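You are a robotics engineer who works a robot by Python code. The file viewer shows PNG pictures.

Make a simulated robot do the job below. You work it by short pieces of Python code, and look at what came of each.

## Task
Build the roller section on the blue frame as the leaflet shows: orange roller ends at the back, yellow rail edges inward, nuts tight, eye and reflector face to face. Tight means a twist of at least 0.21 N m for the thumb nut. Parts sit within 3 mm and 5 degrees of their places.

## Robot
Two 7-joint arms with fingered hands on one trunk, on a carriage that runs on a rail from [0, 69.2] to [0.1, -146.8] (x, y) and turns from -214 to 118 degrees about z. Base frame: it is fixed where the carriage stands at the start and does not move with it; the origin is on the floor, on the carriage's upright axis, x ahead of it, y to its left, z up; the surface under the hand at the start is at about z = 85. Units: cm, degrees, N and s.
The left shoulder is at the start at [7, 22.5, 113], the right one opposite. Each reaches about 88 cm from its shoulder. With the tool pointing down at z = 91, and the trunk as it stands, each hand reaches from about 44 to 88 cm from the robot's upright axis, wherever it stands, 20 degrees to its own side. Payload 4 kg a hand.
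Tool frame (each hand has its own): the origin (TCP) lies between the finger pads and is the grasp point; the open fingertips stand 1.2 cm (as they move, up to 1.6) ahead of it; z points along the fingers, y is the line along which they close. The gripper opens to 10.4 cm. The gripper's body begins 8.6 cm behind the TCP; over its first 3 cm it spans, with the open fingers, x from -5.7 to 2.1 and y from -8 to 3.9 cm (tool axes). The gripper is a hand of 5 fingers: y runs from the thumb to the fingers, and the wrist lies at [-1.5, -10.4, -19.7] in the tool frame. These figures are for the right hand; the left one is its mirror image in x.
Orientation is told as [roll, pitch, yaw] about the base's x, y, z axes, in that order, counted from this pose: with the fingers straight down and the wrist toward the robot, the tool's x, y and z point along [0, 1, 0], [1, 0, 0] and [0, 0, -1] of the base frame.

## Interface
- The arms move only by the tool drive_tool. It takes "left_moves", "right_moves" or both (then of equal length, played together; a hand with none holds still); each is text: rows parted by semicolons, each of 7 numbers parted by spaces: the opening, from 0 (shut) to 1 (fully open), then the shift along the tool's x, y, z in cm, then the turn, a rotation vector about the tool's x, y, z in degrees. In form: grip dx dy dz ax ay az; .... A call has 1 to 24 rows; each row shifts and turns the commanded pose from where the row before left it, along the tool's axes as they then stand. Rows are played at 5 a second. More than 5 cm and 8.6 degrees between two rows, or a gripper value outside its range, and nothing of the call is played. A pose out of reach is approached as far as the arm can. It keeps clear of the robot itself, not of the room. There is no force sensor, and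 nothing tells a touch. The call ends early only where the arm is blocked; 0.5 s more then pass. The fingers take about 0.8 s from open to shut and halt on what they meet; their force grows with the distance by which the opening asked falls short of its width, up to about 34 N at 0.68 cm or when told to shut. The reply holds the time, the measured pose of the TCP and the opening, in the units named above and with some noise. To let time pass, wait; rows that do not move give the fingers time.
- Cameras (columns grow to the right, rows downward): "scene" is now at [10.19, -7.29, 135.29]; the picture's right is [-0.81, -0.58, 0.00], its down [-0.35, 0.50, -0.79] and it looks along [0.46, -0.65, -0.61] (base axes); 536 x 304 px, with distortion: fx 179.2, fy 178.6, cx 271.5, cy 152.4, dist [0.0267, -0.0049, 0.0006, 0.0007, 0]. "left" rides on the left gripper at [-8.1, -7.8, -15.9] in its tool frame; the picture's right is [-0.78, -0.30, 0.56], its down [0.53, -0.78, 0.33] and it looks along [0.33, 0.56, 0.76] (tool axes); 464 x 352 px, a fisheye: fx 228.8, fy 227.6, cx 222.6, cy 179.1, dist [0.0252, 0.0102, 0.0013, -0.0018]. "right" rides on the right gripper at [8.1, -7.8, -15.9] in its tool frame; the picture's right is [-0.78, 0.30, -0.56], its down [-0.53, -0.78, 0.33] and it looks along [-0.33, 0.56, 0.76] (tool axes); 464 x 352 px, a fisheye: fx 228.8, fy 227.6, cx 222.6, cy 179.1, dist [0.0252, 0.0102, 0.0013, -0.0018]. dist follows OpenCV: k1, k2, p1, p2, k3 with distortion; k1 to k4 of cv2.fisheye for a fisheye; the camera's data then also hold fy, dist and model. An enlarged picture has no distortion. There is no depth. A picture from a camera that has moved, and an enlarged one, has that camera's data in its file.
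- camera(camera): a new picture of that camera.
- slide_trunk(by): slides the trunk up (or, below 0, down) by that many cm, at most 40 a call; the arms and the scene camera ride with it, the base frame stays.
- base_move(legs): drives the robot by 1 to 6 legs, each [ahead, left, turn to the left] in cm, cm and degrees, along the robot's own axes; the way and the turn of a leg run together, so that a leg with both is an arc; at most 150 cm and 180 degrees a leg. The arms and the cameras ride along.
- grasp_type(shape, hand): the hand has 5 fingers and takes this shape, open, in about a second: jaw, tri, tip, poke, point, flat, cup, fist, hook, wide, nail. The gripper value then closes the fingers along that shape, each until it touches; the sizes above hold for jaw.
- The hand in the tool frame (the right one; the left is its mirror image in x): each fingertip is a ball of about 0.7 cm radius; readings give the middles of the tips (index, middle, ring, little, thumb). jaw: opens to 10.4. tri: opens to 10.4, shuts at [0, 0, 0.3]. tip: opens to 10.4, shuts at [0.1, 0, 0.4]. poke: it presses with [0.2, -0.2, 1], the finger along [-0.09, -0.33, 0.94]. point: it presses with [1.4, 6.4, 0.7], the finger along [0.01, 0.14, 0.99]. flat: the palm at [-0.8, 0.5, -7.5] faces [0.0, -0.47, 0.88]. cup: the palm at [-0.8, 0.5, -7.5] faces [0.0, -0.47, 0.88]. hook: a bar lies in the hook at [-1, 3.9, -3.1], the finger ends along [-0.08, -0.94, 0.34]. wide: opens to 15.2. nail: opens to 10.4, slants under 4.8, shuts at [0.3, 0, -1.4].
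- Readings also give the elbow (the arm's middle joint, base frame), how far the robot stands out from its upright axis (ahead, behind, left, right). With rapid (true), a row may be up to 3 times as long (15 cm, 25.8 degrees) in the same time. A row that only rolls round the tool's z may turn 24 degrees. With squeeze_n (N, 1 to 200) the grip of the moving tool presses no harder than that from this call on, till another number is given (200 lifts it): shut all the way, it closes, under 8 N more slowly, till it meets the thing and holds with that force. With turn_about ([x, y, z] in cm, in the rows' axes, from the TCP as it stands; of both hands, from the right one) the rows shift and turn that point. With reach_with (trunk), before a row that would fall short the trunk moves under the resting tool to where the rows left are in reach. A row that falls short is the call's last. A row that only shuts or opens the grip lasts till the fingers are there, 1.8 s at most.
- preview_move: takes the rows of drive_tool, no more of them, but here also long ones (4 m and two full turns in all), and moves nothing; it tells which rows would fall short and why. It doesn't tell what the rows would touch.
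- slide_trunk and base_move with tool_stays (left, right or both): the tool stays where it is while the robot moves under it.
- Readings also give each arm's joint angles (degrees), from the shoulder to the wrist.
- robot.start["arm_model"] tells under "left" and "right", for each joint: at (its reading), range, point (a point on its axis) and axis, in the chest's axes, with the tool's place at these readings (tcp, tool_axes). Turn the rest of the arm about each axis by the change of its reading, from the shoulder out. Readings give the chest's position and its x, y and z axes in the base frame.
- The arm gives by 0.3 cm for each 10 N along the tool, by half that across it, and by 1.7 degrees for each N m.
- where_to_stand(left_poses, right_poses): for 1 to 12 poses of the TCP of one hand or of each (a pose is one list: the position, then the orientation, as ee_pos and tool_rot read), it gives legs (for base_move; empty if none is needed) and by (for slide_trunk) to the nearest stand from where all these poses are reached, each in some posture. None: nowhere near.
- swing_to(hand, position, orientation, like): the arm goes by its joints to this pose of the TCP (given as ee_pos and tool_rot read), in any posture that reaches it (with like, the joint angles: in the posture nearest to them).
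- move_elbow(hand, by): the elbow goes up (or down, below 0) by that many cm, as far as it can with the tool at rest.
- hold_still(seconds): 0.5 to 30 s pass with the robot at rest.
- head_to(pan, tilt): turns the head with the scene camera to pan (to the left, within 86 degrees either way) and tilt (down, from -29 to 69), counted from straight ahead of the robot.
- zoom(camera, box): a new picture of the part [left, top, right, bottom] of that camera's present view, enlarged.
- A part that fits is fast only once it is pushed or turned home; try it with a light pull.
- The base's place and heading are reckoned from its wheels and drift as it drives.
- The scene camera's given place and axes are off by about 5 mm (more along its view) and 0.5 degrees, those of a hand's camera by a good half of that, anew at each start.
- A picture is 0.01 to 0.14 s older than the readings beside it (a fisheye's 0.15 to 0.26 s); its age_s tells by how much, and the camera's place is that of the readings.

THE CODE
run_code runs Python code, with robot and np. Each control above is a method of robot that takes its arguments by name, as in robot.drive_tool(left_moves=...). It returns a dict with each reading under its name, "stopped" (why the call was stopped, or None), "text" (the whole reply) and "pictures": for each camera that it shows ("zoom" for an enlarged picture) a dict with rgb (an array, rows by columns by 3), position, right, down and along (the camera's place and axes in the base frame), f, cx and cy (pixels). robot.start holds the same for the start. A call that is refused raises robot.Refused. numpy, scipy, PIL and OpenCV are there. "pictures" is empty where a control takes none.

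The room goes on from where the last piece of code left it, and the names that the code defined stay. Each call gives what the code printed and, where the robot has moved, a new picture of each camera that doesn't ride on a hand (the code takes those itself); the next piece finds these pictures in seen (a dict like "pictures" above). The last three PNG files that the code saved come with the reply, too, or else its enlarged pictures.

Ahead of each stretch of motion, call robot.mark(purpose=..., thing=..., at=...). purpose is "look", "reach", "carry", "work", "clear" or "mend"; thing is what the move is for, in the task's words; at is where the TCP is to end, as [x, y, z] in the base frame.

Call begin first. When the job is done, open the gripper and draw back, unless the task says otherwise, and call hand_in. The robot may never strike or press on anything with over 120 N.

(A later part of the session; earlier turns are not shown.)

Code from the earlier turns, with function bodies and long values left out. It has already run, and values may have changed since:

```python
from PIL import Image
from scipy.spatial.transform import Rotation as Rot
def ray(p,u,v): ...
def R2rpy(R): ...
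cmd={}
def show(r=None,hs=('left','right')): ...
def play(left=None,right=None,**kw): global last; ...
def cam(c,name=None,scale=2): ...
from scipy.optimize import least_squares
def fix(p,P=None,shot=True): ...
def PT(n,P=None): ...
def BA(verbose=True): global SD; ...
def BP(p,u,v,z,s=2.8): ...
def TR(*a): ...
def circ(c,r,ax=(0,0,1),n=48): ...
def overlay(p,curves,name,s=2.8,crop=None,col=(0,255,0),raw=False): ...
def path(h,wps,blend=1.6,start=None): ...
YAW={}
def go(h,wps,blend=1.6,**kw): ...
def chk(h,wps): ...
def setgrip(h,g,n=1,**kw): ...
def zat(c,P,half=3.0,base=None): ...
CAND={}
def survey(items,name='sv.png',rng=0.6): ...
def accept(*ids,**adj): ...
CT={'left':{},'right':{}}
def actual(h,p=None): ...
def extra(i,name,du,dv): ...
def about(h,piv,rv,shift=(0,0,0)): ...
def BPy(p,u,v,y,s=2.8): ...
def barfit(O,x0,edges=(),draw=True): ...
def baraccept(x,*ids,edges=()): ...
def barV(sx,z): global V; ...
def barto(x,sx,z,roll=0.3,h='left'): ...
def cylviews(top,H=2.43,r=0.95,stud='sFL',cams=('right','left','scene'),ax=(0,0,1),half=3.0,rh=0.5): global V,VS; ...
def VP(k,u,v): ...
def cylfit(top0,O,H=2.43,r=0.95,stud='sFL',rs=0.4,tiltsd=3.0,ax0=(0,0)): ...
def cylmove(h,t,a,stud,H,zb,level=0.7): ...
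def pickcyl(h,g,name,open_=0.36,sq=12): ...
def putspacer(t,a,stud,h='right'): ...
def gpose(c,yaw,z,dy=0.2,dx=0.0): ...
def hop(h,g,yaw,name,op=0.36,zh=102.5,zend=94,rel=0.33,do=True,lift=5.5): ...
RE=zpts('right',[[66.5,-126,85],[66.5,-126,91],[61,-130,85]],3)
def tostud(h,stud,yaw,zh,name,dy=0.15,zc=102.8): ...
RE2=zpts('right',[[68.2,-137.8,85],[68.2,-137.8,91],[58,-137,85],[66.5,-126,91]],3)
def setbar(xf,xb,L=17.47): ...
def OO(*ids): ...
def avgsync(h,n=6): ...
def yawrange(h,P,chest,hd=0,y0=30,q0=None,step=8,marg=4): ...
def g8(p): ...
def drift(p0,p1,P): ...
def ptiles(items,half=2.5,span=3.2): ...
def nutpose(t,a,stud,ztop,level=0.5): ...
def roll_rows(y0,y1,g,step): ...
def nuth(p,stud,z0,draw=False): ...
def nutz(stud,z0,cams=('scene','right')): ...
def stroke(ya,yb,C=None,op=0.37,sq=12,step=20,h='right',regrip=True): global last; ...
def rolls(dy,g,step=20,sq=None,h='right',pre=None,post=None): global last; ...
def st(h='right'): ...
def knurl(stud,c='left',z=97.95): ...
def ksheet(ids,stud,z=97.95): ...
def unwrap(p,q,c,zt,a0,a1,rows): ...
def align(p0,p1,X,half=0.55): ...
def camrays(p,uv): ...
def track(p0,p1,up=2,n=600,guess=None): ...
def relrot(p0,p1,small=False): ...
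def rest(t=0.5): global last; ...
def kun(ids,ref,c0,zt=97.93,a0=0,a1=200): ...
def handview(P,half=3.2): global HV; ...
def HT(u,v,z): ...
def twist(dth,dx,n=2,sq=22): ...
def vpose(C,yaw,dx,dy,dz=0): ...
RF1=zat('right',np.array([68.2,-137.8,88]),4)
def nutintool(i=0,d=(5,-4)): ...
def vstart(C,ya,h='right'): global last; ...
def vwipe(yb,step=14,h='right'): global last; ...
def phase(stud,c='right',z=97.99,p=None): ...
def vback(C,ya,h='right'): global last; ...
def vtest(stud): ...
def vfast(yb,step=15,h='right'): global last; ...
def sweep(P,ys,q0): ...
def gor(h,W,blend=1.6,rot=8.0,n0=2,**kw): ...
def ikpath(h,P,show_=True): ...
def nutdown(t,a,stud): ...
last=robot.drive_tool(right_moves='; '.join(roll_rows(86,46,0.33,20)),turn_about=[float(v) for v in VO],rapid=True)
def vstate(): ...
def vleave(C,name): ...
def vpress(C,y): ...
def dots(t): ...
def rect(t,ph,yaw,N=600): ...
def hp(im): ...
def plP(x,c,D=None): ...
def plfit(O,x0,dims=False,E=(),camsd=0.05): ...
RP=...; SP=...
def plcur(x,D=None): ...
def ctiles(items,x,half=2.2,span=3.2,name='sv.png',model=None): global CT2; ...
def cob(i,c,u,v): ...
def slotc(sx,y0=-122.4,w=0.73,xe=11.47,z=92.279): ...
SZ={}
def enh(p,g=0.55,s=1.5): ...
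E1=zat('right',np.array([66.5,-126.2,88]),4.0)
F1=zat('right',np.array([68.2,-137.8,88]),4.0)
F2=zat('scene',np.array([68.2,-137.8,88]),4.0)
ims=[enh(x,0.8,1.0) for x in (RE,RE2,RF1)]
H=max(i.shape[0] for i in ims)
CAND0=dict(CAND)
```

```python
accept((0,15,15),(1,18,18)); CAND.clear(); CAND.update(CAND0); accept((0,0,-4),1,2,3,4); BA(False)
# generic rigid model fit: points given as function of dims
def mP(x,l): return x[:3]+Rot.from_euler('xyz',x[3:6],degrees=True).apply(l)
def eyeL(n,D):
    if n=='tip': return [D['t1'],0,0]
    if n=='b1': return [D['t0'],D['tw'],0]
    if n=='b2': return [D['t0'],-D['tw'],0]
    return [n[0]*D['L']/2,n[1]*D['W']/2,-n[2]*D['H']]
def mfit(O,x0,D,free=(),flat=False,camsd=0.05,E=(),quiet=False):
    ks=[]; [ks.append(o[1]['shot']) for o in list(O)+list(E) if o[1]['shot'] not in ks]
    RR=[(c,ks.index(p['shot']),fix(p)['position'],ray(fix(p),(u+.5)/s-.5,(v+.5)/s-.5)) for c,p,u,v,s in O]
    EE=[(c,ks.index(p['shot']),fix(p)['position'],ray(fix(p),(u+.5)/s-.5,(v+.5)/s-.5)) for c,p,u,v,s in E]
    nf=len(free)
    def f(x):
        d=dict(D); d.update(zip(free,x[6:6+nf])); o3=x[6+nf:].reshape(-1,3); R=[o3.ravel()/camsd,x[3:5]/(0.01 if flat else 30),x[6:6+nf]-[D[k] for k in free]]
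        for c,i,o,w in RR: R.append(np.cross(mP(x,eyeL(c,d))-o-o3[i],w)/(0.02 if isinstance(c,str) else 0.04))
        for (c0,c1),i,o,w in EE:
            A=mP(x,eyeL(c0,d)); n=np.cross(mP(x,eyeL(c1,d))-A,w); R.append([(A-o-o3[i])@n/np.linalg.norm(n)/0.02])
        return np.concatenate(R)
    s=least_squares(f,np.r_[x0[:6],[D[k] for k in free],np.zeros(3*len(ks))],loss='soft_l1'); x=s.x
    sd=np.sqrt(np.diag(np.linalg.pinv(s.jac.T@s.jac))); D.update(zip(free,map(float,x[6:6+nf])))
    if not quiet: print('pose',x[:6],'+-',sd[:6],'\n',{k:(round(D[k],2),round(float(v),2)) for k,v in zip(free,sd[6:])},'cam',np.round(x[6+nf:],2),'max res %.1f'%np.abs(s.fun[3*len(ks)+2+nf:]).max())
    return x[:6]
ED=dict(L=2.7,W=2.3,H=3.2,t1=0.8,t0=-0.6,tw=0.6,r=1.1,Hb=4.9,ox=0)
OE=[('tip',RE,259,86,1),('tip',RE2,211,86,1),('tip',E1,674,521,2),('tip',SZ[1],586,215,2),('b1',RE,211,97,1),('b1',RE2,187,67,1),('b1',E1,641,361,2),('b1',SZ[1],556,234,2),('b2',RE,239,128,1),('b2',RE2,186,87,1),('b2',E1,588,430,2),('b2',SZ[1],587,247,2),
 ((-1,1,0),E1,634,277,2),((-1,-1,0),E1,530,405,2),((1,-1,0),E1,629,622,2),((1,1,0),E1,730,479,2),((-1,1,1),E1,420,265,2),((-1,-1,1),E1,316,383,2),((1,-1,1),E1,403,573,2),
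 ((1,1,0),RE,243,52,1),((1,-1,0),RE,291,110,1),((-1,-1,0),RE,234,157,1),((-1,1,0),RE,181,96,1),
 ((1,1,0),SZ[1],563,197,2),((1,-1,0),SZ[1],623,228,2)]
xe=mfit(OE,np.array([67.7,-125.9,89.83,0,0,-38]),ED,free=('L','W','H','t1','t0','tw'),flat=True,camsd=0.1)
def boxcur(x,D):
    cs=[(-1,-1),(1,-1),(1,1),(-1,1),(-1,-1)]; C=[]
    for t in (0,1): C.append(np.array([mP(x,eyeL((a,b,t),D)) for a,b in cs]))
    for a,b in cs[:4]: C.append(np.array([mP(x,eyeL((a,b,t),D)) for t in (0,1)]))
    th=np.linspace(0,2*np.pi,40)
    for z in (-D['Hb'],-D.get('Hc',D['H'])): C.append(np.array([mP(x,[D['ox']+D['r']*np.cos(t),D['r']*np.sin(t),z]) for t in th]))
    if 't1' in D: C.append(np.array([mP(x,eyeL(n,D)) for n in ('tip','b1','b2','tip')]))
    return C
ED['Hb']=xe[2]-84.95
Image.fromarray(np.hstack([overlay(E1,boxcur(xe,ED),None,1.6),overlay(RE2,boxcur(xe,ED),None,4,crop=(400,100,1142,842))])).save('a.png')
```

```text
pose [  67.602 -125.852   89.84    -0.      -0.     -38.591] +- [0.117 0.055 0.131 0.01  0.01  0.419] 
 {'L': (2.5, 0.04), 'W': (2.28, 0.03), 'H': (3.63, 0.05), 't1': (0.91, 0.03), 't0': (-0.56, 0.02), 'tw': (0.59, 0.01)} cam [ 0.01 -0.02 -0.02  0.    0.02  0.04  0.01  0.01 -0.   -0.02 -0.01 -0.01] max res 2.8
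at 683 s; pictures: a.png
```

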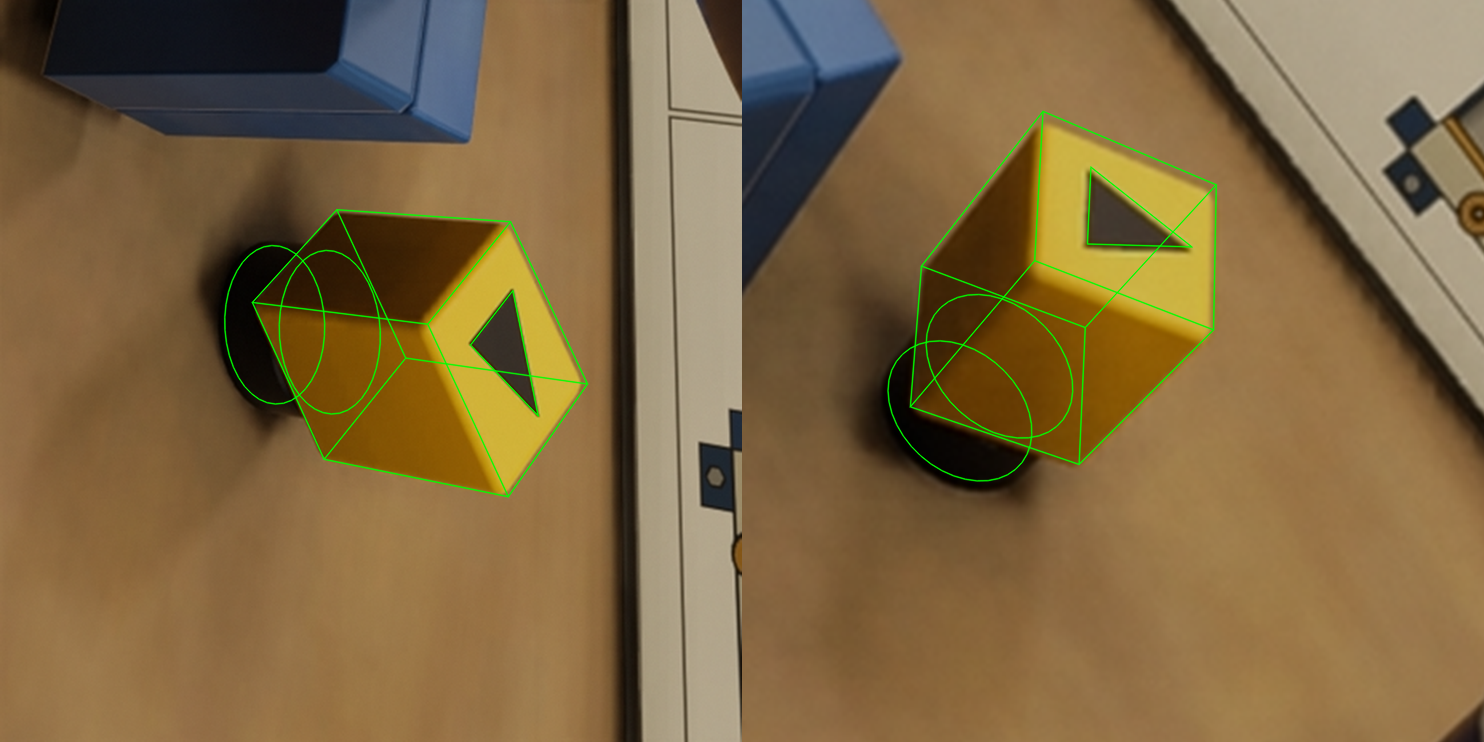

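```python
aP=actual('right',RP); print(aP[0])
def Tt(P,a=aP): return (np.array(P)-a[0])@a[1]
for nm,obs in dict(thIP=[(RP,592,580,2),(SP,668,172,2)],idxDIP=[(RP,632,322,2),(SP,548,172,2)],idxPIP=[(RP,701,254,2),(SP,553,172,2)]).items():
    X,e=TR(*obs); print(nm,np.round(Tt(X),2),e)
Image.fromarray(enh(SP,0.7,4)[0:1000,1500:3200//1][:, :]).save('a.png') if False else None
A=enh(SP,0.7,5)[0:700,1050:2250]; B=enh(RP,0.7,3)[230:1100,780:1392]
Image.fromarray(A).save('a.png'); Image.fromarray(B).save('b.png')
```

```text
[  51.514 -145.683   96.052]
thIP [ 0.73 -3.03 -1.45] [0.08, 0.08]
idxDIP [ 1.56  2.46 -1.84] [0.57, 0.57]
idxPIP [ 1.93  3.54 -3.36] [0.04, 0.04]
at 683 s; pictures: a.png, b.png
```

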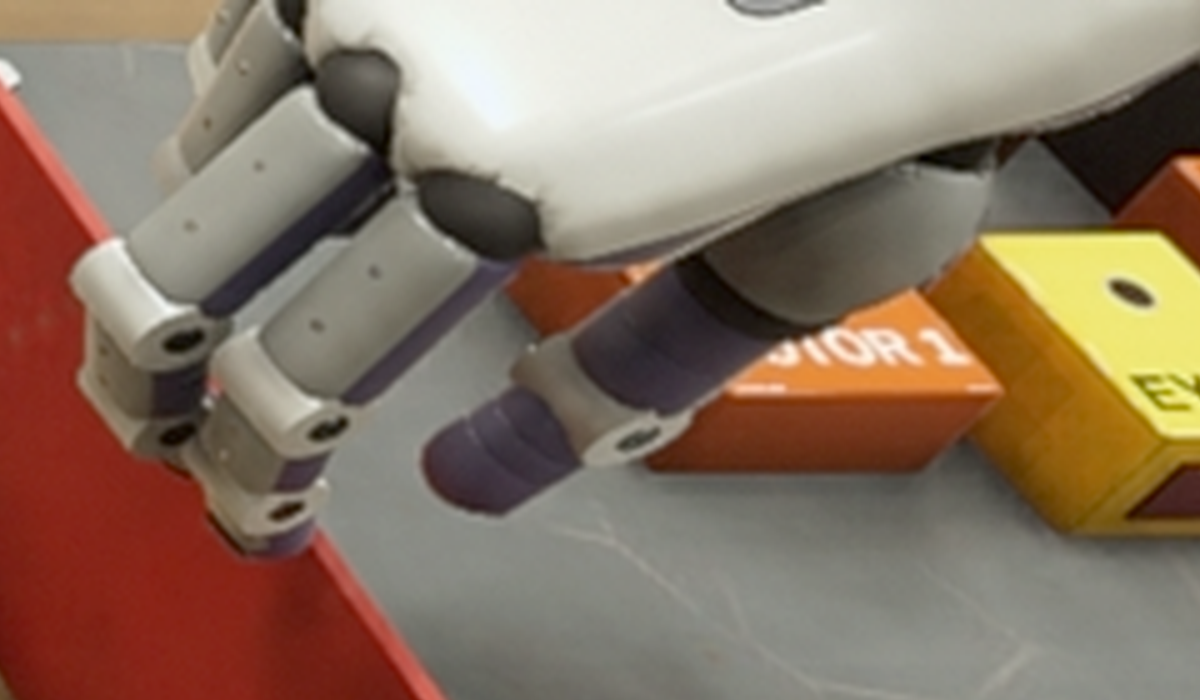

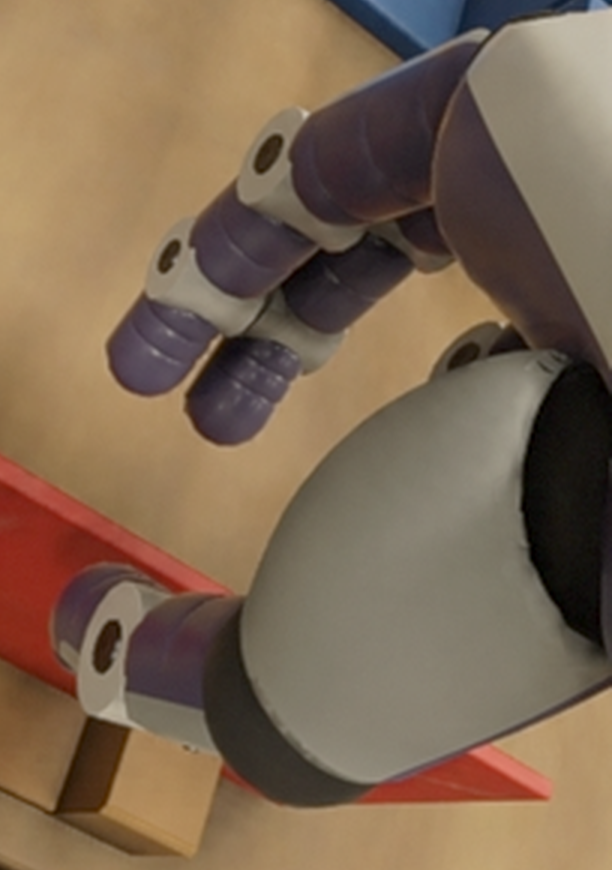

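```python
for nm,obs in dict(ring=[(RP,1090,915,3),(SP,1798,290,5)],thenar=[(RP,780+430,230+570,3),(SP,1050+870,220,5)],idxDIP=[(RP,780+169,230+256,3),(SP,1050+286,510,5)],idxPIP=[(RP,780+268,230+153,3),(SP,1050+328,425,5)]).items():
    X,e=TR(*obs); print(nm,np.round(Tt(X),2),e)
caps=[([-0.08,-2.16,0.29],0.72),([-0.1,-2.9,-1.5],0.95),([0.2,-3.3,-4.2],1.15),([0.2,-3.0,-6.5],1.9),([0.81,2.01,0.41],0.72),([1.0,2.9,-1.3],0.85),([1.1,3.5,-3.4],0.95),([1.1,2.6,-7.2],1.1)]
def sph(p,a,L): 
    q=fix(p); out=[]
    for c,r in L:
        C=a[0]+a[1]@np.array(c); d=C-q['position']; out.append(circ(C,r,d/np.linalg.norm(d),40))
    return out
overlay(SP,sph(SP,aP,caps),'a.png',4,crop=(800,0,1900,600)); overlay(RP,sph(RP,aP,caps),'b.png',2.4,crop=(560,150,1113,900))
```

```text
ring [ 0.13 -3.58 -4.68] [0.13, 0.13]
thenar [ 1.08 -3.17 -7.46] [0.07, 0.07]
idxDIP [ 1.71  2.86 -0.85] [0.0, 0.0]
idxPIP [ 1.88  3.55 -3.32] [0.03, 0.03]
at 683 s; pictures: a.png, b.png
```

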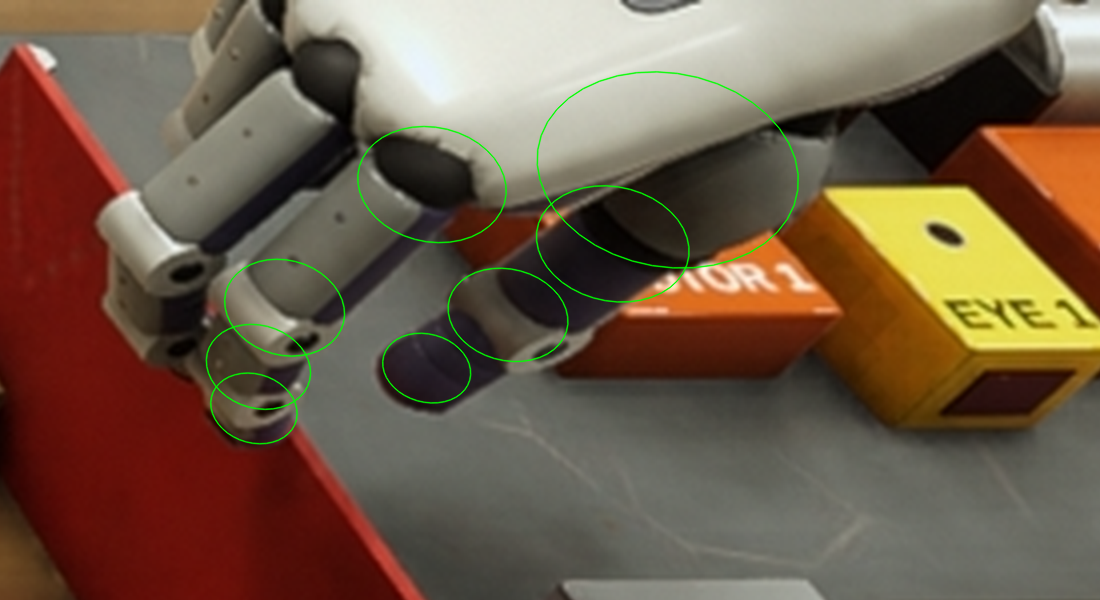

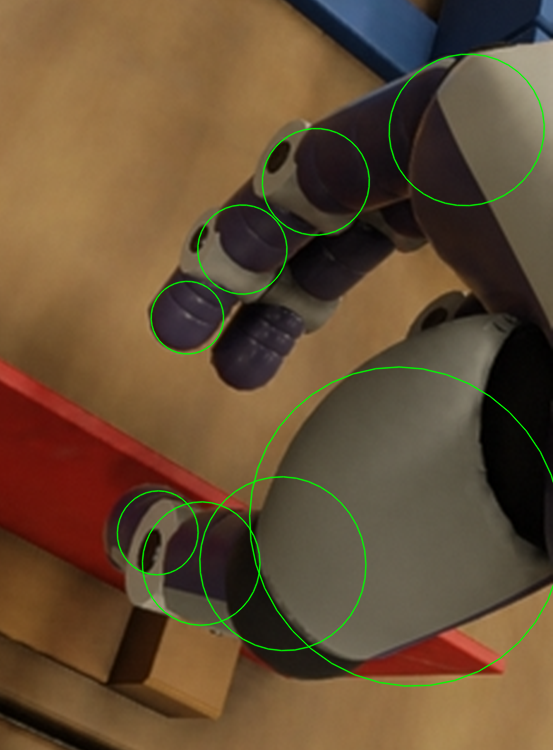

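```python
for nm,p,u,v in [('F yellow',SZ[-1],253,141),('F in',SZ[-1],262,168),('F out',SZ[-1],294,285),('B out',SZ[1],324,181),('B in',SZ[1],341,249),('B yellow',SZ[1],342,262)]:
    print(nm,BP(p,u,v,96.6,2))
Image.fromarray(enh(SP,0.7,8)[0:400,300:1000]).save('a.png')
Image.fromarray(enh(RF1,0.55,2)).save('b.png')
```

```text
F yellow [  42.179 -114.579   96.6  ]
F in [  41.463 -114.614   96.6  ]
F out [  38.522 -114.595   96.6  ]
B out [  63.543 -114.698   96.6  ]
B in [  60.554 -114.63    96.6  ]
B yellow [  60.004 -114.547   96.6  ]
at 683 s; pictures: a.png, b.png
```

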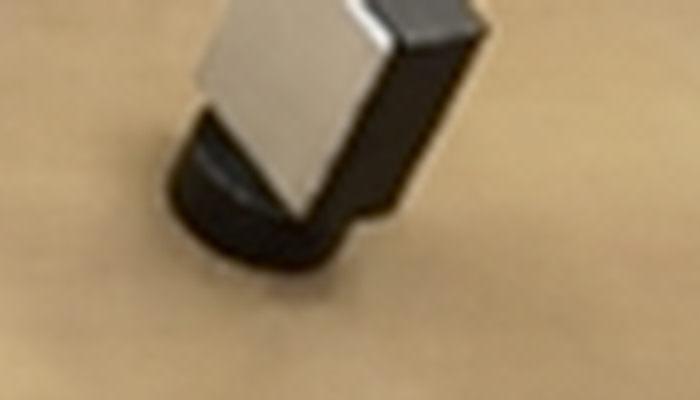

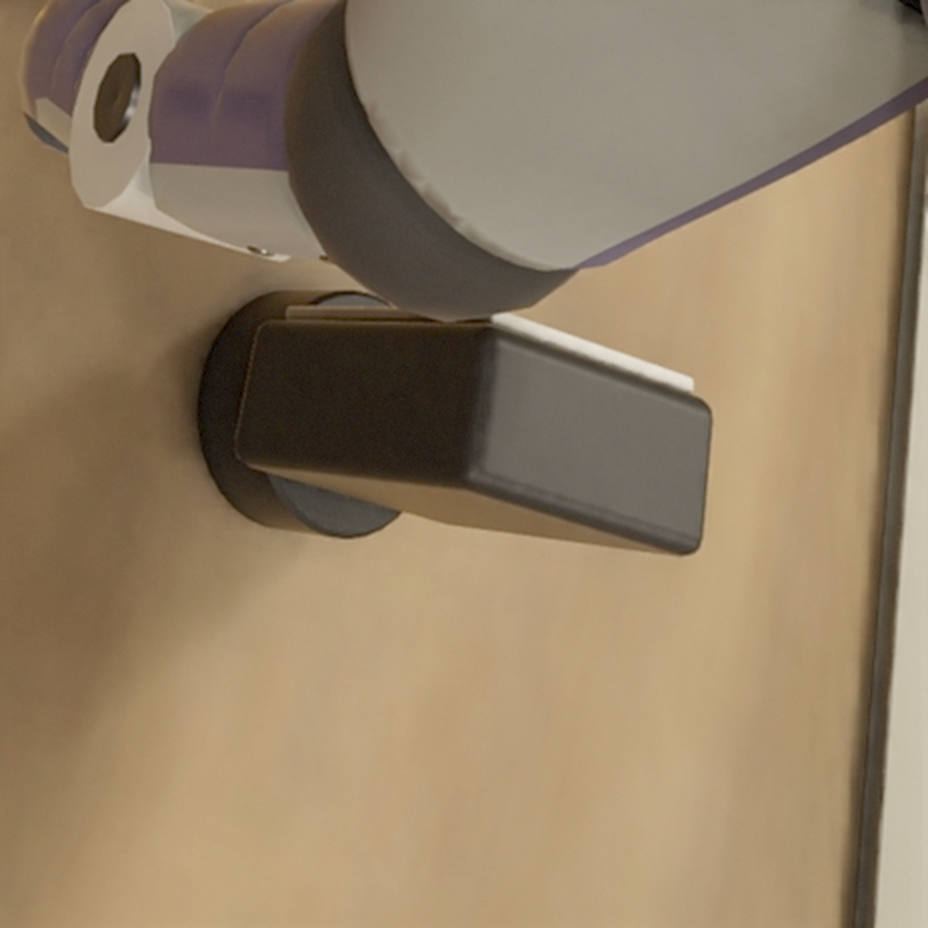

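```python
RD=dict(L=1.2,W=2.8,H=3.8,r=1.15,Hb=5.0,ox=0)
OR=[((1,1,0),RF1,494,324,2),((1,-1,0),RF1,714,402,2),((-1,-1,0),RF1,700,560,2),((-1,1,0),RF1,468,487,2),((1,1,1),RF1,258,320,2),((-1,1,1),RF1,233,460,2),((-1,-1,1),RF1,445,523,2),
    ((1,1,0),SP,696,48,8),((-1,1,0),SP,792,32,8),((-1,1,1),SP,692,215,8)]
xr=mfit(OR,np.array([68.2,-137.8,90.2,0,0,115]),RD,free=('L','W','H'),flat=True,camsd=0.1)
RD['Hb']=xr[2]-84.95
Image.fromarray(np.hstack([overlay(RF1,boxcur(xr,RD),None,1.6),overlay(SP,boxcur(xr,RD),None,8,crop=(300,0,1000,742))])).save('a.png')
def tst(W,rot=8):
    P=path('right',W,rot=rot); print(chk('right',W).split('\n')[0:3]); ikpath('right',P)
p0=cmd['right'][0].copy(); pF=PT('pF'); pB=PT('pB')
for ya in (51.4,-38.6):
    print('== eye',ya)
    e=xe[:3]
    tst([(p0+[0,0,4.5],None,0.3),(np.r_[e[:2],101],[0,0,ya],0.3),(e-[0,0,0.4],None,0.3),(np.r_[e[:2],104],None,0.3),(np.r_[pF[:2],104],[0,0,ya+38.6],0.3),(np.r_[pF[:2],96.8],None,0.3)])
```

```text
pose [  68.4   -137.828   89.958    0.       0.     101.044] +- [0.153 0.084 0.162 0.01  0.01  0.598] 
 {'L': (1.36, 0.03), 'W': (2.83, 0.05), 'H': (3.77, 0.06)} cam [ 0.01  0.02 -0.02 -0.01 -0.02  0.02] max res 1.3
== eye 51.4
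['every row is in reach', 'right fingertips at the last pose, as now bent (base frame): [[39.2, -117.1, 96.4], [41.0, -117.0, 96.4], [42.5, -117.9, 103.4], [43.7, -118.1, 103.8], [40.1, -118.3, 96.5]]']
min [  52.   44.  -77.   61.   95.  -71.  -69.    0.   18. -150.  114.] 
max [  74.   72.  -58.  122.  117.  -58.  -38.    0.   31. -141.  120.] 
end [  52.   71.  -62.  120.  104.  -63.  -50.    0.   18. -150.  117.] step [4. 4. 3. 9. 4. 4. 5.]
== eye -38.6
['right hand would fall short: row 16, 17, 18 (row 16: joint 4 at its end (1 is at the shoulder); short by 1.4 cm and 1.0 degrees; the last pose is in reach with the trunk moved by 5.0 cm; with reach_with the robot looks for a place from which the rows are in reach)', 'right fingertips at the last pose, as now bent (base frame): [[40.3, -116.7, 96.3], [40.5, -118.5, 96.3], [39.6, -120.0, 103.3], [39.4, -121.2, 103.7], [39.1, -117.6, 96.4]]']
min [  69.   41.  -92.   80.   34.  -86.  -69.    0.   20. -150.  116.] 
max [  87.   71.  -70.  143.  117.  -53.   85.    3.   33. -139.  124.] 
end [  72.   70.  -92.  143.   34.  -78.   83.    2.   20. -150.  120.] step [ 7.  5.  3. 11.  9.  4. 12.]
at 683 s; pictures: scene, a.png
```

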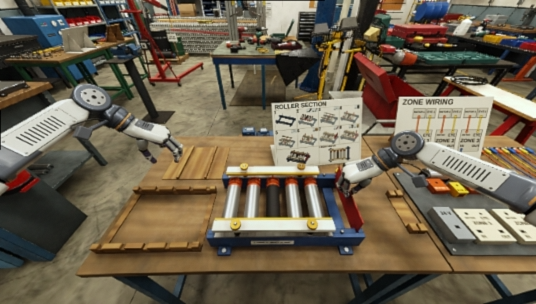

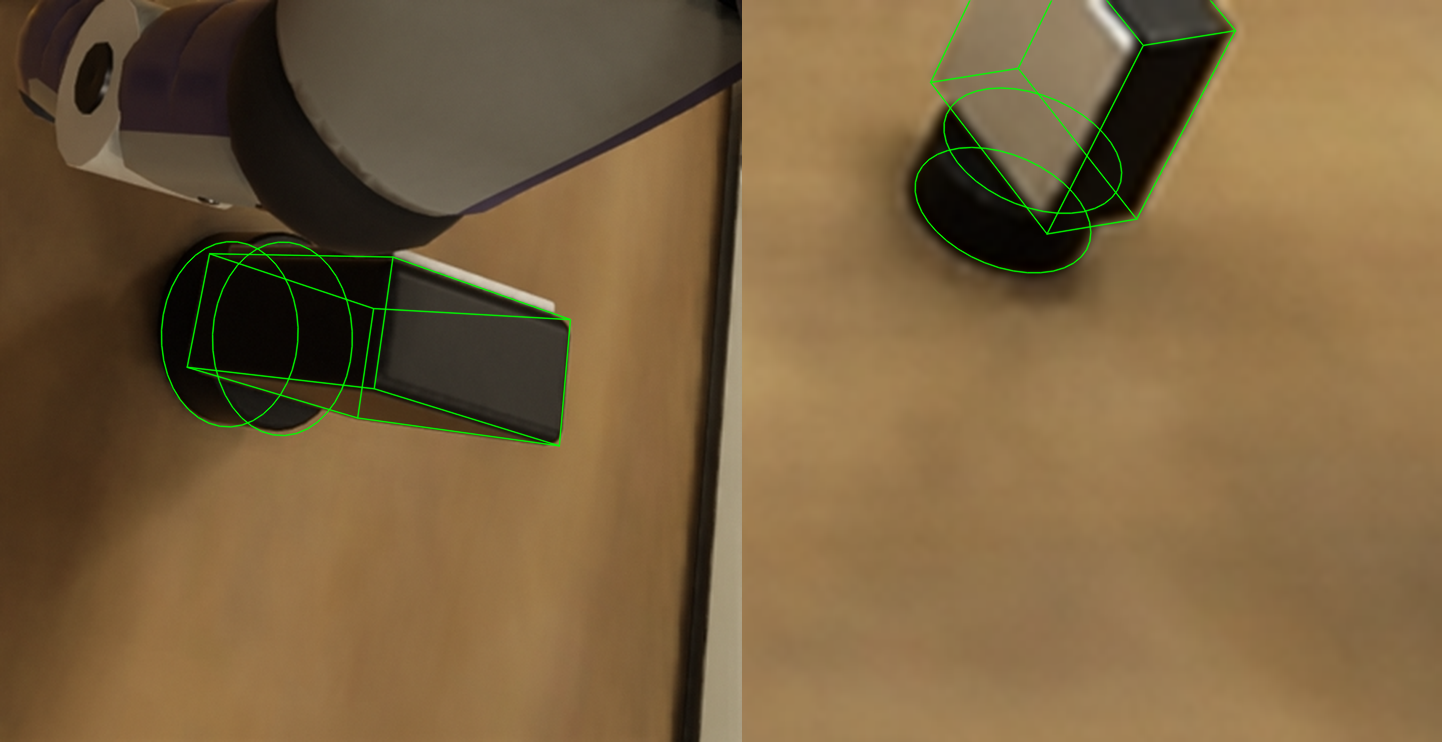

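```python
p0=cmd['right'][0].copy(); r0=R2rpy(cmd['right'][1])
robot.mark(purpose='work',thing='red end-stop plate',at=(p0-[0,0,0.25]).tolist())
gor('right',[(p0-[0,0,0.25],None,0,0.25)],n0=2); st()
robot.mark(purpose='clear',thing='red end-stop plate',at=(p0+[0,0,4]).tolist())
setgrip('right',0.2,squeeze_n=12)
hv=np.r_[xe[:2]-[0.3,0.1],92.6]
W=[(p0+[0,0,3.2],r0,0.24,1.6)]
W2=[(p0+[4,-0.5,5.0],None,0.3,3),(np.r_[hv[0]-1.0,hv[1]+0.2,101.0],[0,0,53],0.34,3),(hv,[0,0,51.4],0.34,2.2)]
print(chk('right',W+W2))
P=path('right',W+W2); 
k=3
play(right=P[:k]); 
robot.mark(purpose='reach',thing='eye',at=[float(xe[0]),float(xe[1]),89.4])
play(right=P[k:]+[P[-1]]*2); YAW['right']=51.4
show(hs=['right']); st()
p=cam('right','r.png')
```

```text
yaw 90.30459048952984 lag [0.32 0.25 0.19] [0.32 0.41 0.09] rot [-0.9 -2.4  0.1] [-0.79 -2.42  0.17] gap 0.0 [[0.83, 0.46, 0.36], [-0.96, 0.45, 0.32], [-0.05, -0.74, 0.35]]
every row is in reach
right fingertips at the last pose, as now bent (base frame): [[68.0, -123.7, 92.1], [69.3, -124.9, 92.1], [69.1, -127.8, 98.1], [70.1, -128.5, 98.8], [66.4, -127.2, 92.2]]
right [67.57, -125.63, 92.44] [0.0, -0.1, 51.6] gap 3.49 J [76.0, 45.0, -85.0, 62.0, 110.0, -53.0, -46.0] elb [32.0, -142.0, 117.0]
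t 689.4 base [-0.12, -96.33, -0.7] chest [0.08, -95.92, 122.83]
yaw 51.4 lag [ 0.27  0.32 -0.16] [ 0.34  0.34 -0.16] rot [ 0.  -0.1  0.2] [-0.02 -0.01  0.26] gap 3.49 [[0.98, 2.37, 0.42], [-0.89, 2.42, 0.37], [-0.01, -2.58, 0.35]]
at 689 s; pictures: scene, r.png
```

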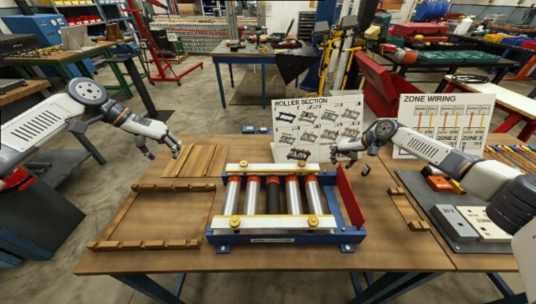

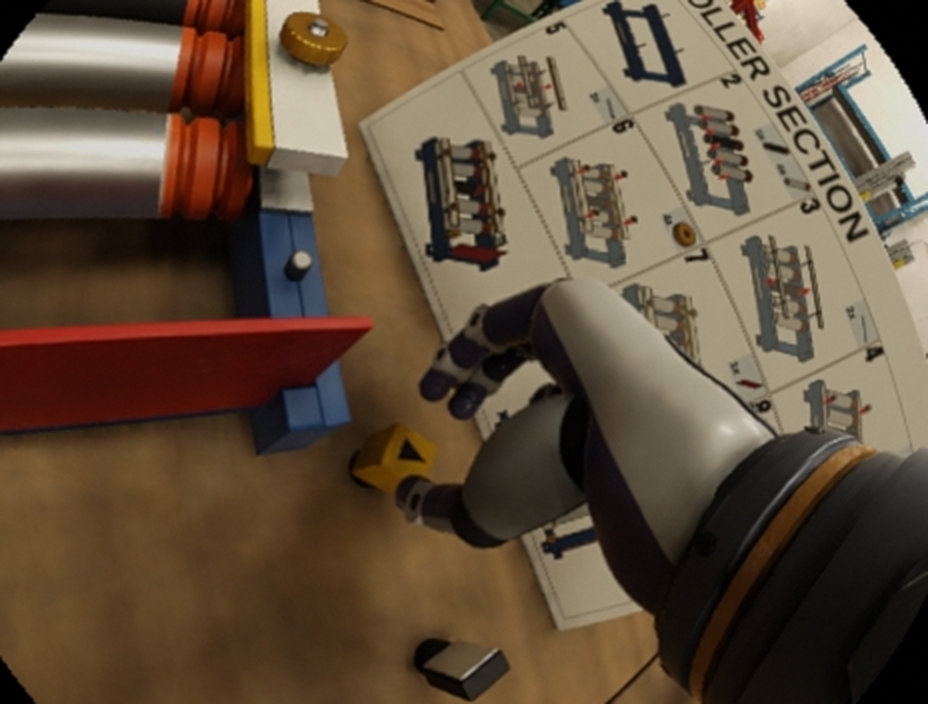

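```python
survey({'right':['pB','sBR'],'scene':['pF','pB','sFR','sBR']},name='b.png'); CAND0=dict(CAND)
ptiles({'right':['cBRo','cBRi']})
E2=zat('right',xe[:3]+[0,0,0.5],3.6); F1=zat('right',xr[:3]-[0,0,2],3.2); F2=zat('scene',xr[:3]-[0,0,2],3.0); E3=zat('scene',xe[:3],3.0)
a=actual('right',E2); tp=np.array(last['right_fingertips'])[[0,1,4]]
Image.fromarray(np.hstack([overlay(E2,boxcur(xe,ED)+sph(E2,a,[(t,0.72) for t in tp]),None,1.6),overlay(F1,boxcur(xr,RD),None,1.6)])).save('a.png')
```

```text
0 right pB off [ 0.094 -0.007] score 6.5
1 right sBR off [ 0.068 -0.01 ] score 5.9
2 scene pF off [0. 0.] score 9.4
3 scene pB off [-0.029  0.041] score 8.0
4 scene sFR off [-0.005 -0.004] score 10.2
5 scene sBR off [ 0.011 -0.003] score 8.4
at 689 s; pictures: b.png, sv.png, a.png
```

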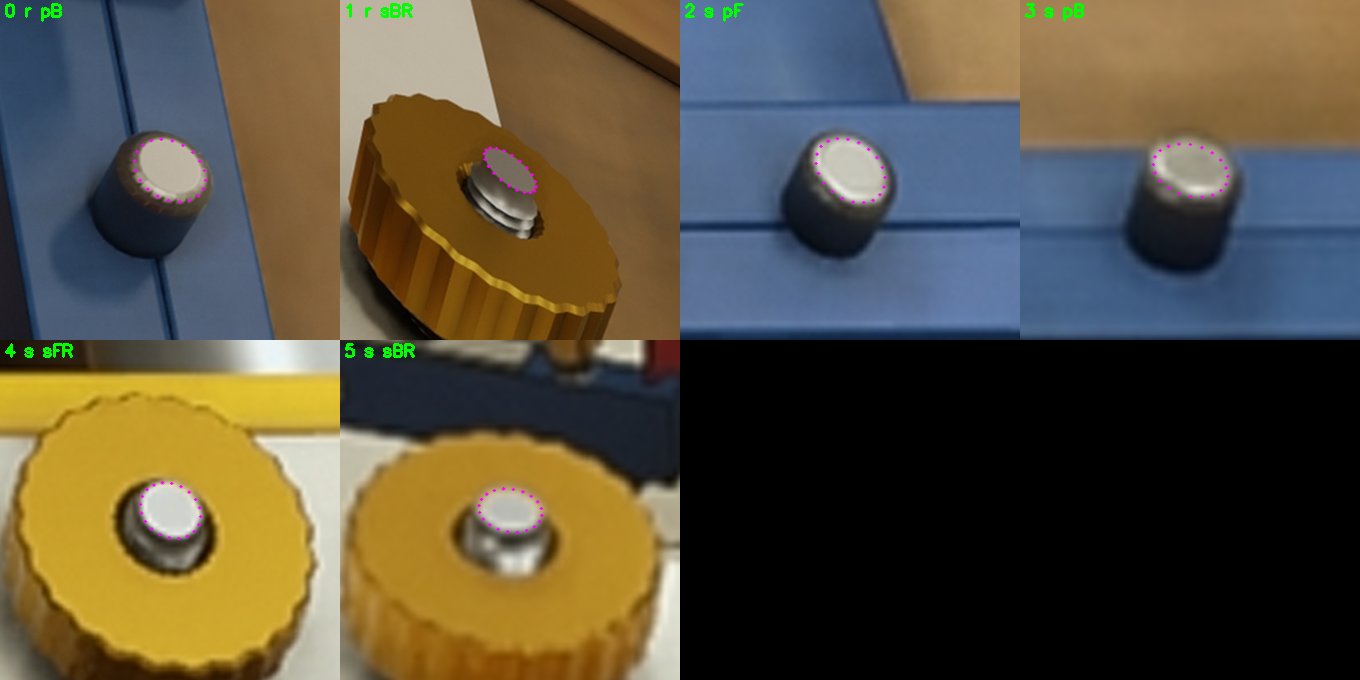

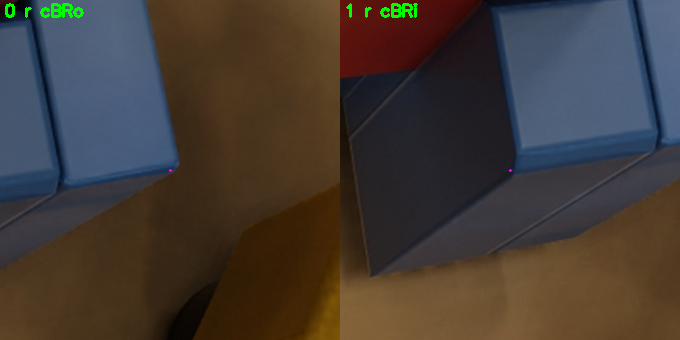

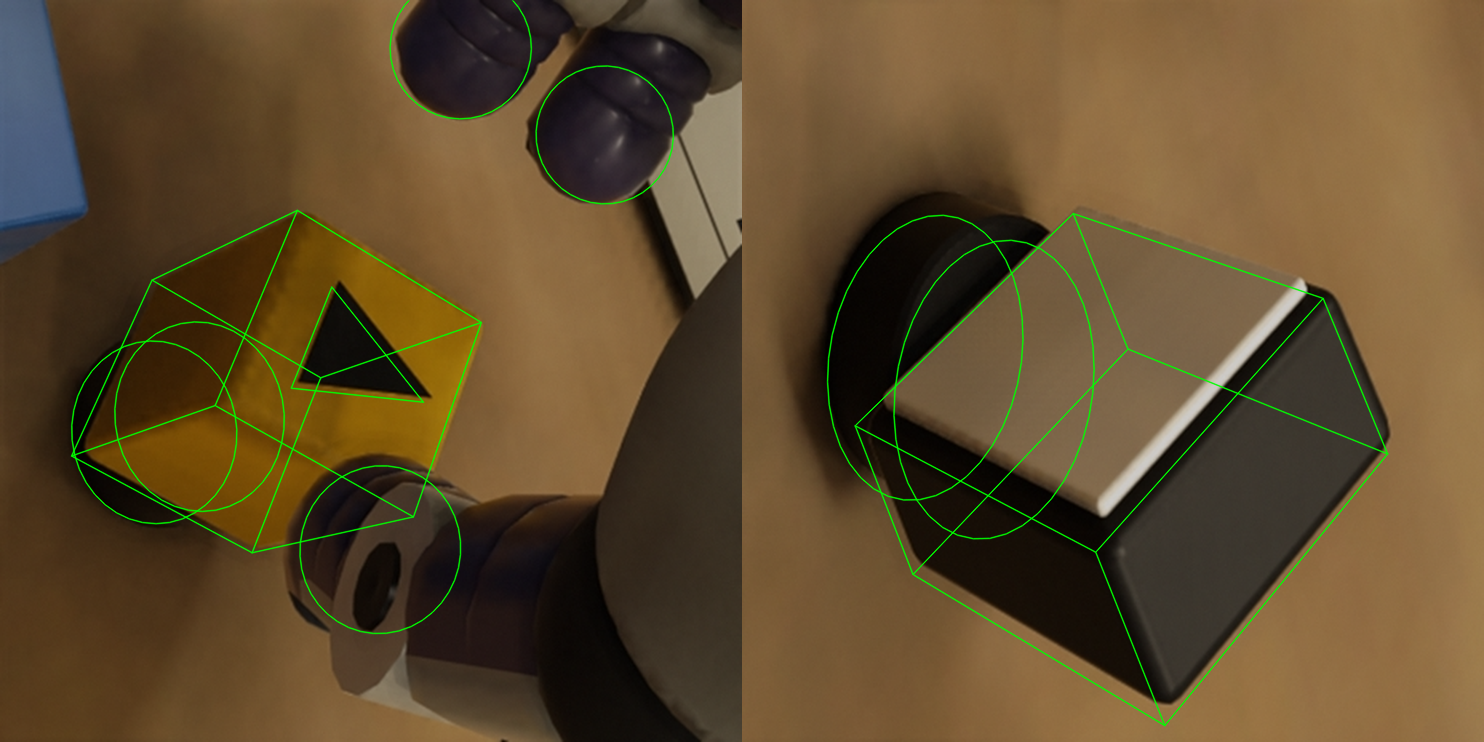

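```python
# eye relative to the hand, before registration (same camera reading as 'actual')
Oh=[('tip',E2,433,399,1.6),('b1',E2,339,281,1.6),('b2',E2,297,381,1.6)]
ce=np.mean([BP(p,u,v,89.84,s)-Rot.from_euler('z',xe[5],degrees=True).apply(eyeL(n,ED)) for n,p,u,v,s in Oh],0); print('eye seen',ce,'hand',a[0], 'rel tool',(ce-a[0])@a[1])
accept((0,8,0),(1,4,2)); CAND.clear(); CAND.update(CAND0); accept((0,0,-2),1,2,3,4,5); BA(False)
xe=mfit(OE+Oh,xe,ED,free=('L','W','H','t1','t0','tw'),flat=True,camsd=0.07)
OR2=OR+[((1,1,0),F1,1112-742,541,1.6),((1,-1,0),F1,1333-742,288,1.6),((-1,-1,0),F1,1393-742,438,1.6),((-1,1,0),F1,1169-742,710,1.6),((-1,1,1),F1,915-742,560,1.6)]
xr=mfit(OR2,xr,RD,free=('L','W','H'),flat=True,camsd=0.08)
ED['Hb']=xe[2]-84.95; RD['Hb']=xr[2]-84.95
Image.fromarray(np.hstack([overlay(E2,boxcur(xe,ED),None,1.6),overlay(F1,boxcur(xr,RD),None,1.6)])).save('a.png')
overlay(F2,boxcur(xr,RD),'b.png',2.5)
```

```text
eye seen [  67.711 -125.82    89.84 ] hand [  67.64  -125.609   92.439] rel tool [-0.186 -0.122  2.599]
pose [  67.611 -125.848   89.841   -0.      -0.     -38.676] +- [0.079 0.038 0.095 0.01  0.01  0.381] 
 {'L': (2.5, 0.03), 'W': (2.29, 0.03), 'H': (3.63, 0.05), 't1': (0.92, 0.02), 't0': (-0.56, 0.02), 'tw': (0.59, 0.01)} cam [ 0.01 -0.01 -0.    0.01  0.03  0.04  0.    0.01  0.01 -0.01  0.   -0.01 -0.01 -0.04 -0.03] max res 2.9
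pose [  68.459 -137.818   89.91     0.       0.     100.939] +- [0.101 0.062 0.118 0.01  0.01  0.493] 
 {'L': (1.35, 0.03), 'W': (2.85, 0.04), 'H': (3.8, 0.05)} cam [ 0.01  0.02 -0.    0.01  0.02 -0.   -0.02 -0.04  0.01] max res 1.7
at 689 s; pictures: a.png, b.png
```

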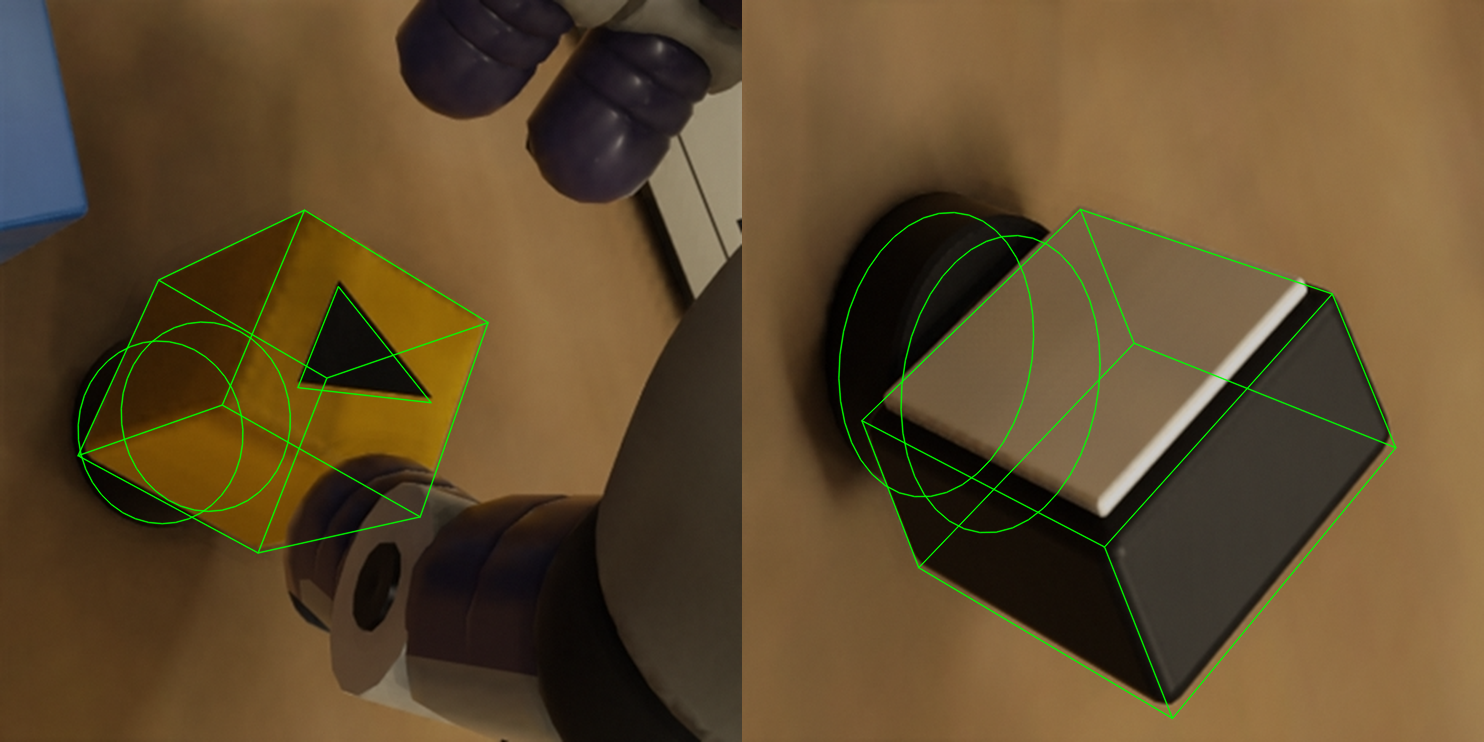

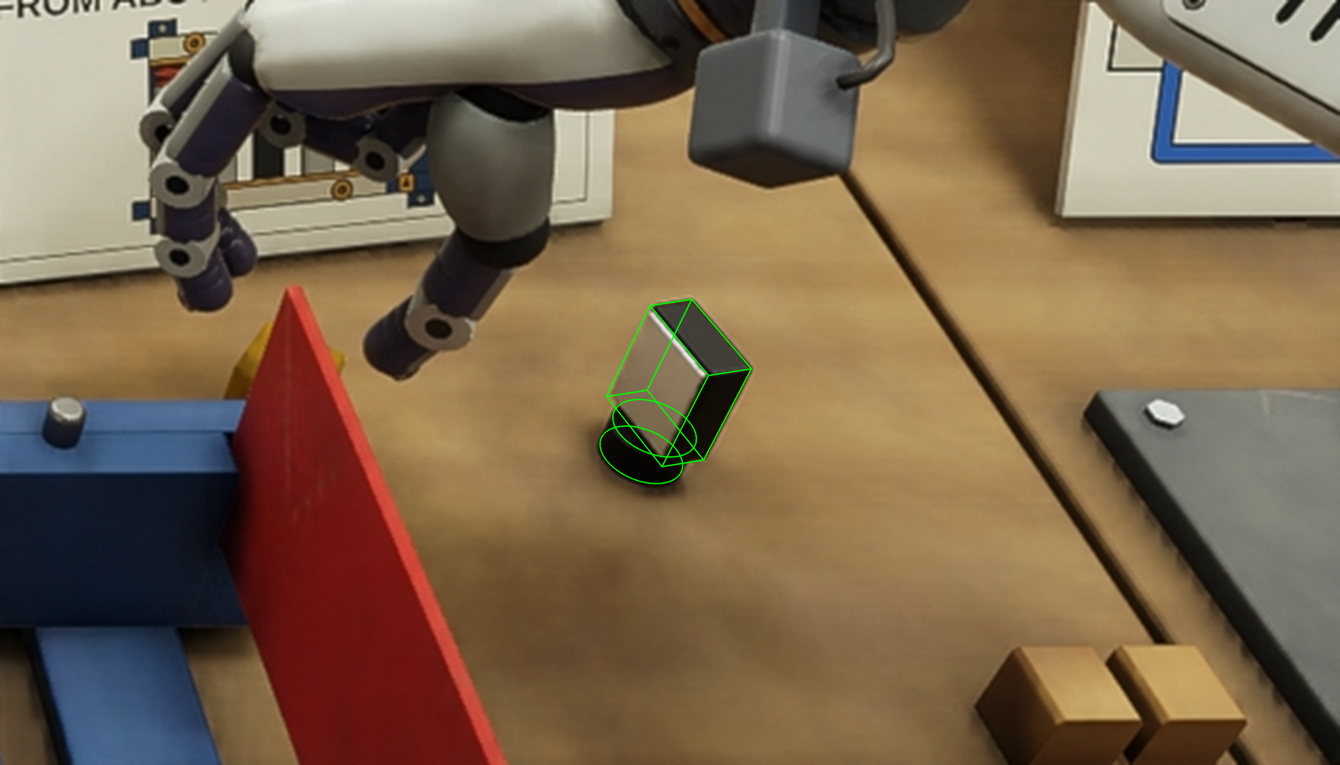

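```python
p0,R0=cmd['right']; T=p0+R0@np.array([-0.2,-0.03,0])-[0,0,3.05]
robot.mark(purpose='reach',thing='eye',at=T.tolist())
go('right',[(T+[0,0,1.8],[0,0,51.15],0.32,1.3),(T,[0,0,51.15],0.31,1.0)],blend=0.3)
setgrip('right',0.1,squeeze_n=10); rest(0.5); st()
E4=zat('right',xe[:3]-[0,0,1.5],3.6); overlay(E4,boxcur(xe,ED),'a.png',2)
```

```text
yaw 51.149999999999984 lag [0.15 0.42 1.95] [0.24 0.26 2.11] rot [ 0.    0.3  41.35] [-0.08  0.11 -9.81] gap 0.99 [[0.85, 1.26, 0.41], [-0.92, 1.18, 0.45], [-0.02, -1.35, 0.28]]
at 694 s; pictures: scene, a.png
```

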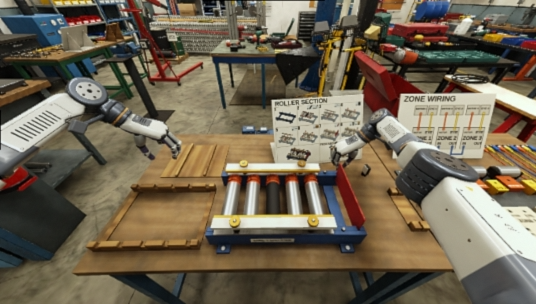

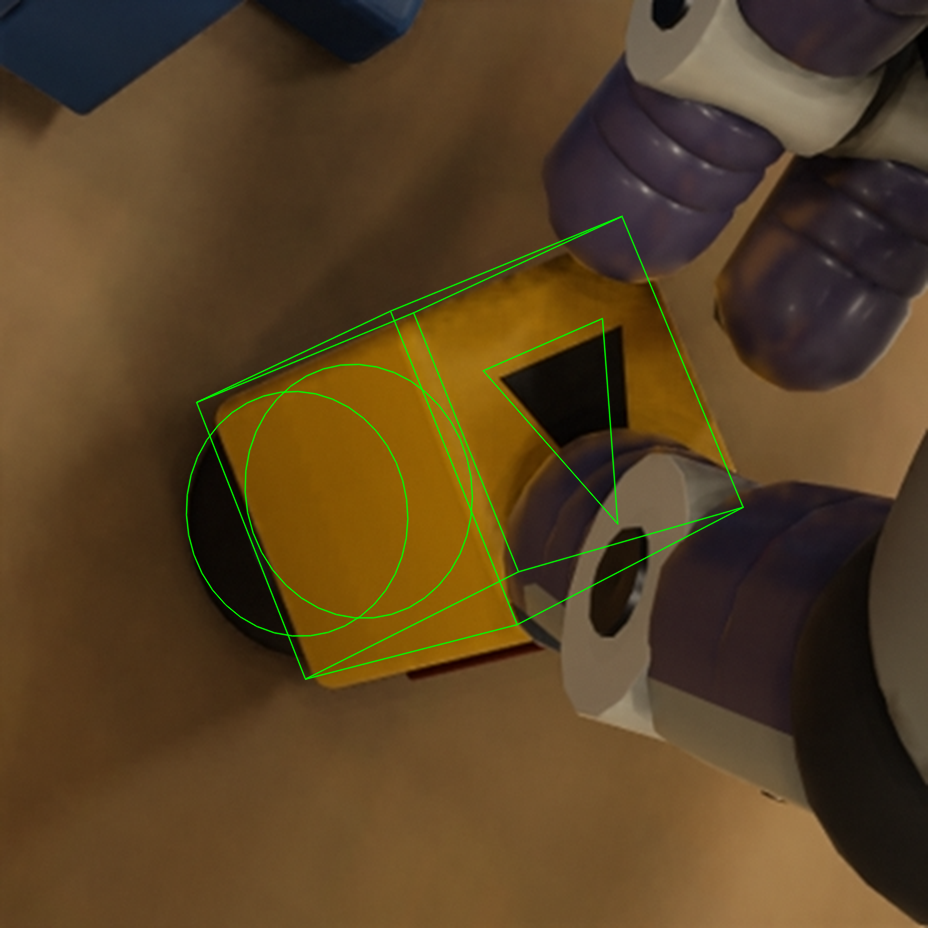

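```python
print(R0); show(hs=['right']); print(last['text'][:600])
print([ (k,np.round(v[0],2)) for k,v in list(CT['right'].items())[-4:]])
```

```text
[[-0.782  0.624  0.   ]
 [ 0.624  0.782  0.   ]
 [ 0.     0.    -1.   ]]
right [67.59, -125.68, 91.5] [0.0, 0.3, 92.5] gap 0.99 J [78.0, 20.0, -78.0, 12.0, 116.0, -90.0, -105.0] elb [39.0, -129.0, 117.0]
t 693.6 base [-0.12, -96.33, -0.7] chest [0.08, -95.92, 122.83]
time: 693.6
left_ee_pos: [57.81, -61.98, 105.91]
left_tool_rot: [0.0, -0.2, -79.7]
left_finger_gap: 5.23
left_shape: tri
left_fingertips: [[-0.87, 3.38, 0.42], [0.86, 3.27, 0.37], [2.46, -0.75, -5.47], [3.82, -0.76, -6.16], [0.1, -3.38, 0.32]]
left_joint angles: [79.1, 58.9, -68.0, 74.6, 114.6, -84.3, -64.0]
left_elbow: [26.53, -45.6, 119.97]
right_ee_pos: [67.59, -125.68, 91.5]
right_tool_rot: [0.0, 0.3, 92.5]
right_finger_gap: 0.99
right_shape: tri
right_fingertips: [[0.85, 1.26, 0.41], [-0.92, 1.18, 0.45], [-2.54, -0.7, -5.48], [-3.57, -0.8, -6.15], [-0.02, -1.35, 0.28]]
right_joint angles:
[(('right', (np.float64(42.96), np.float64(-130.75), np.float64(112.03)), (np.float64(0.3414), np.float64(0.5868), np.float64(-0.7342))), array([  7.86,  -7.95, -16.03])), (('right', (np.float64(42.72), np.float64(-130.53), np.float64(111.88)), (np.float64(0.3396), np.float64(0.59), np.float64(-0.7325))), array([  8.03,  -7.64, -15.87])), (('right', (np.float64(56.47), np.float64(-126.7), np.float64(108.4)), (np.float64(0.607), np.float64(0.2286), np.float64(-0.7611))), array([  8.03,  -7.71, -15.97])), (('right', (np.float64(59.96), np.float64(-133.88), np.float64(107.65)), (np.float64(0.311), np.float64(0.5669), np.float64(-0.7627))), array([ 11.19,   1.28, -16.11]))]
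at 694 s; pictures: none, as the robot has not moved
```

```python
R0=np.array([[0,1,0],[1,0,0],[0,0,-1]],float)
k_=list(CT['right'])[-1]; del CT['right'][k_]
print(robot.preview_move(right_moves='0.1 0 0 0 0 0 0')['text'])
a_=actual('right'); print(a_[0],R2rpy(a_[1])); print(a_[0]+np.array(last['right_fingertips'])@a_[1].T)
survey({'right':['pB']},name='b.png'); CAND0=dict(CAND)
ptiles({'right':['cBRo','cBRi']})
```

```text
every row is in reach
right fingertips at the last pose, as now bent (base frame): [[66.7, -124.6, 91.2], [68.4, -124.5, 91.2], [70.1, -126.3, 97.1], [71.2, -126.4, 97.7], [67.7, -127.1, 91.3]]
[  67.71  -125.814   91.661] [ 0.034  0.133 92.303]
[[  66.81  -124.59    91.249]
 [  68.582 -124.599   91.208]
 [  70.279 -126.399   97.141]
 [  71.312 -126.456   97.811]
 [  67.784 -127.163   91.384]]
0 right pB off [-0.418  0.598] score 2.0
at 694 s; pictures: scene, b.png, sv.png
```

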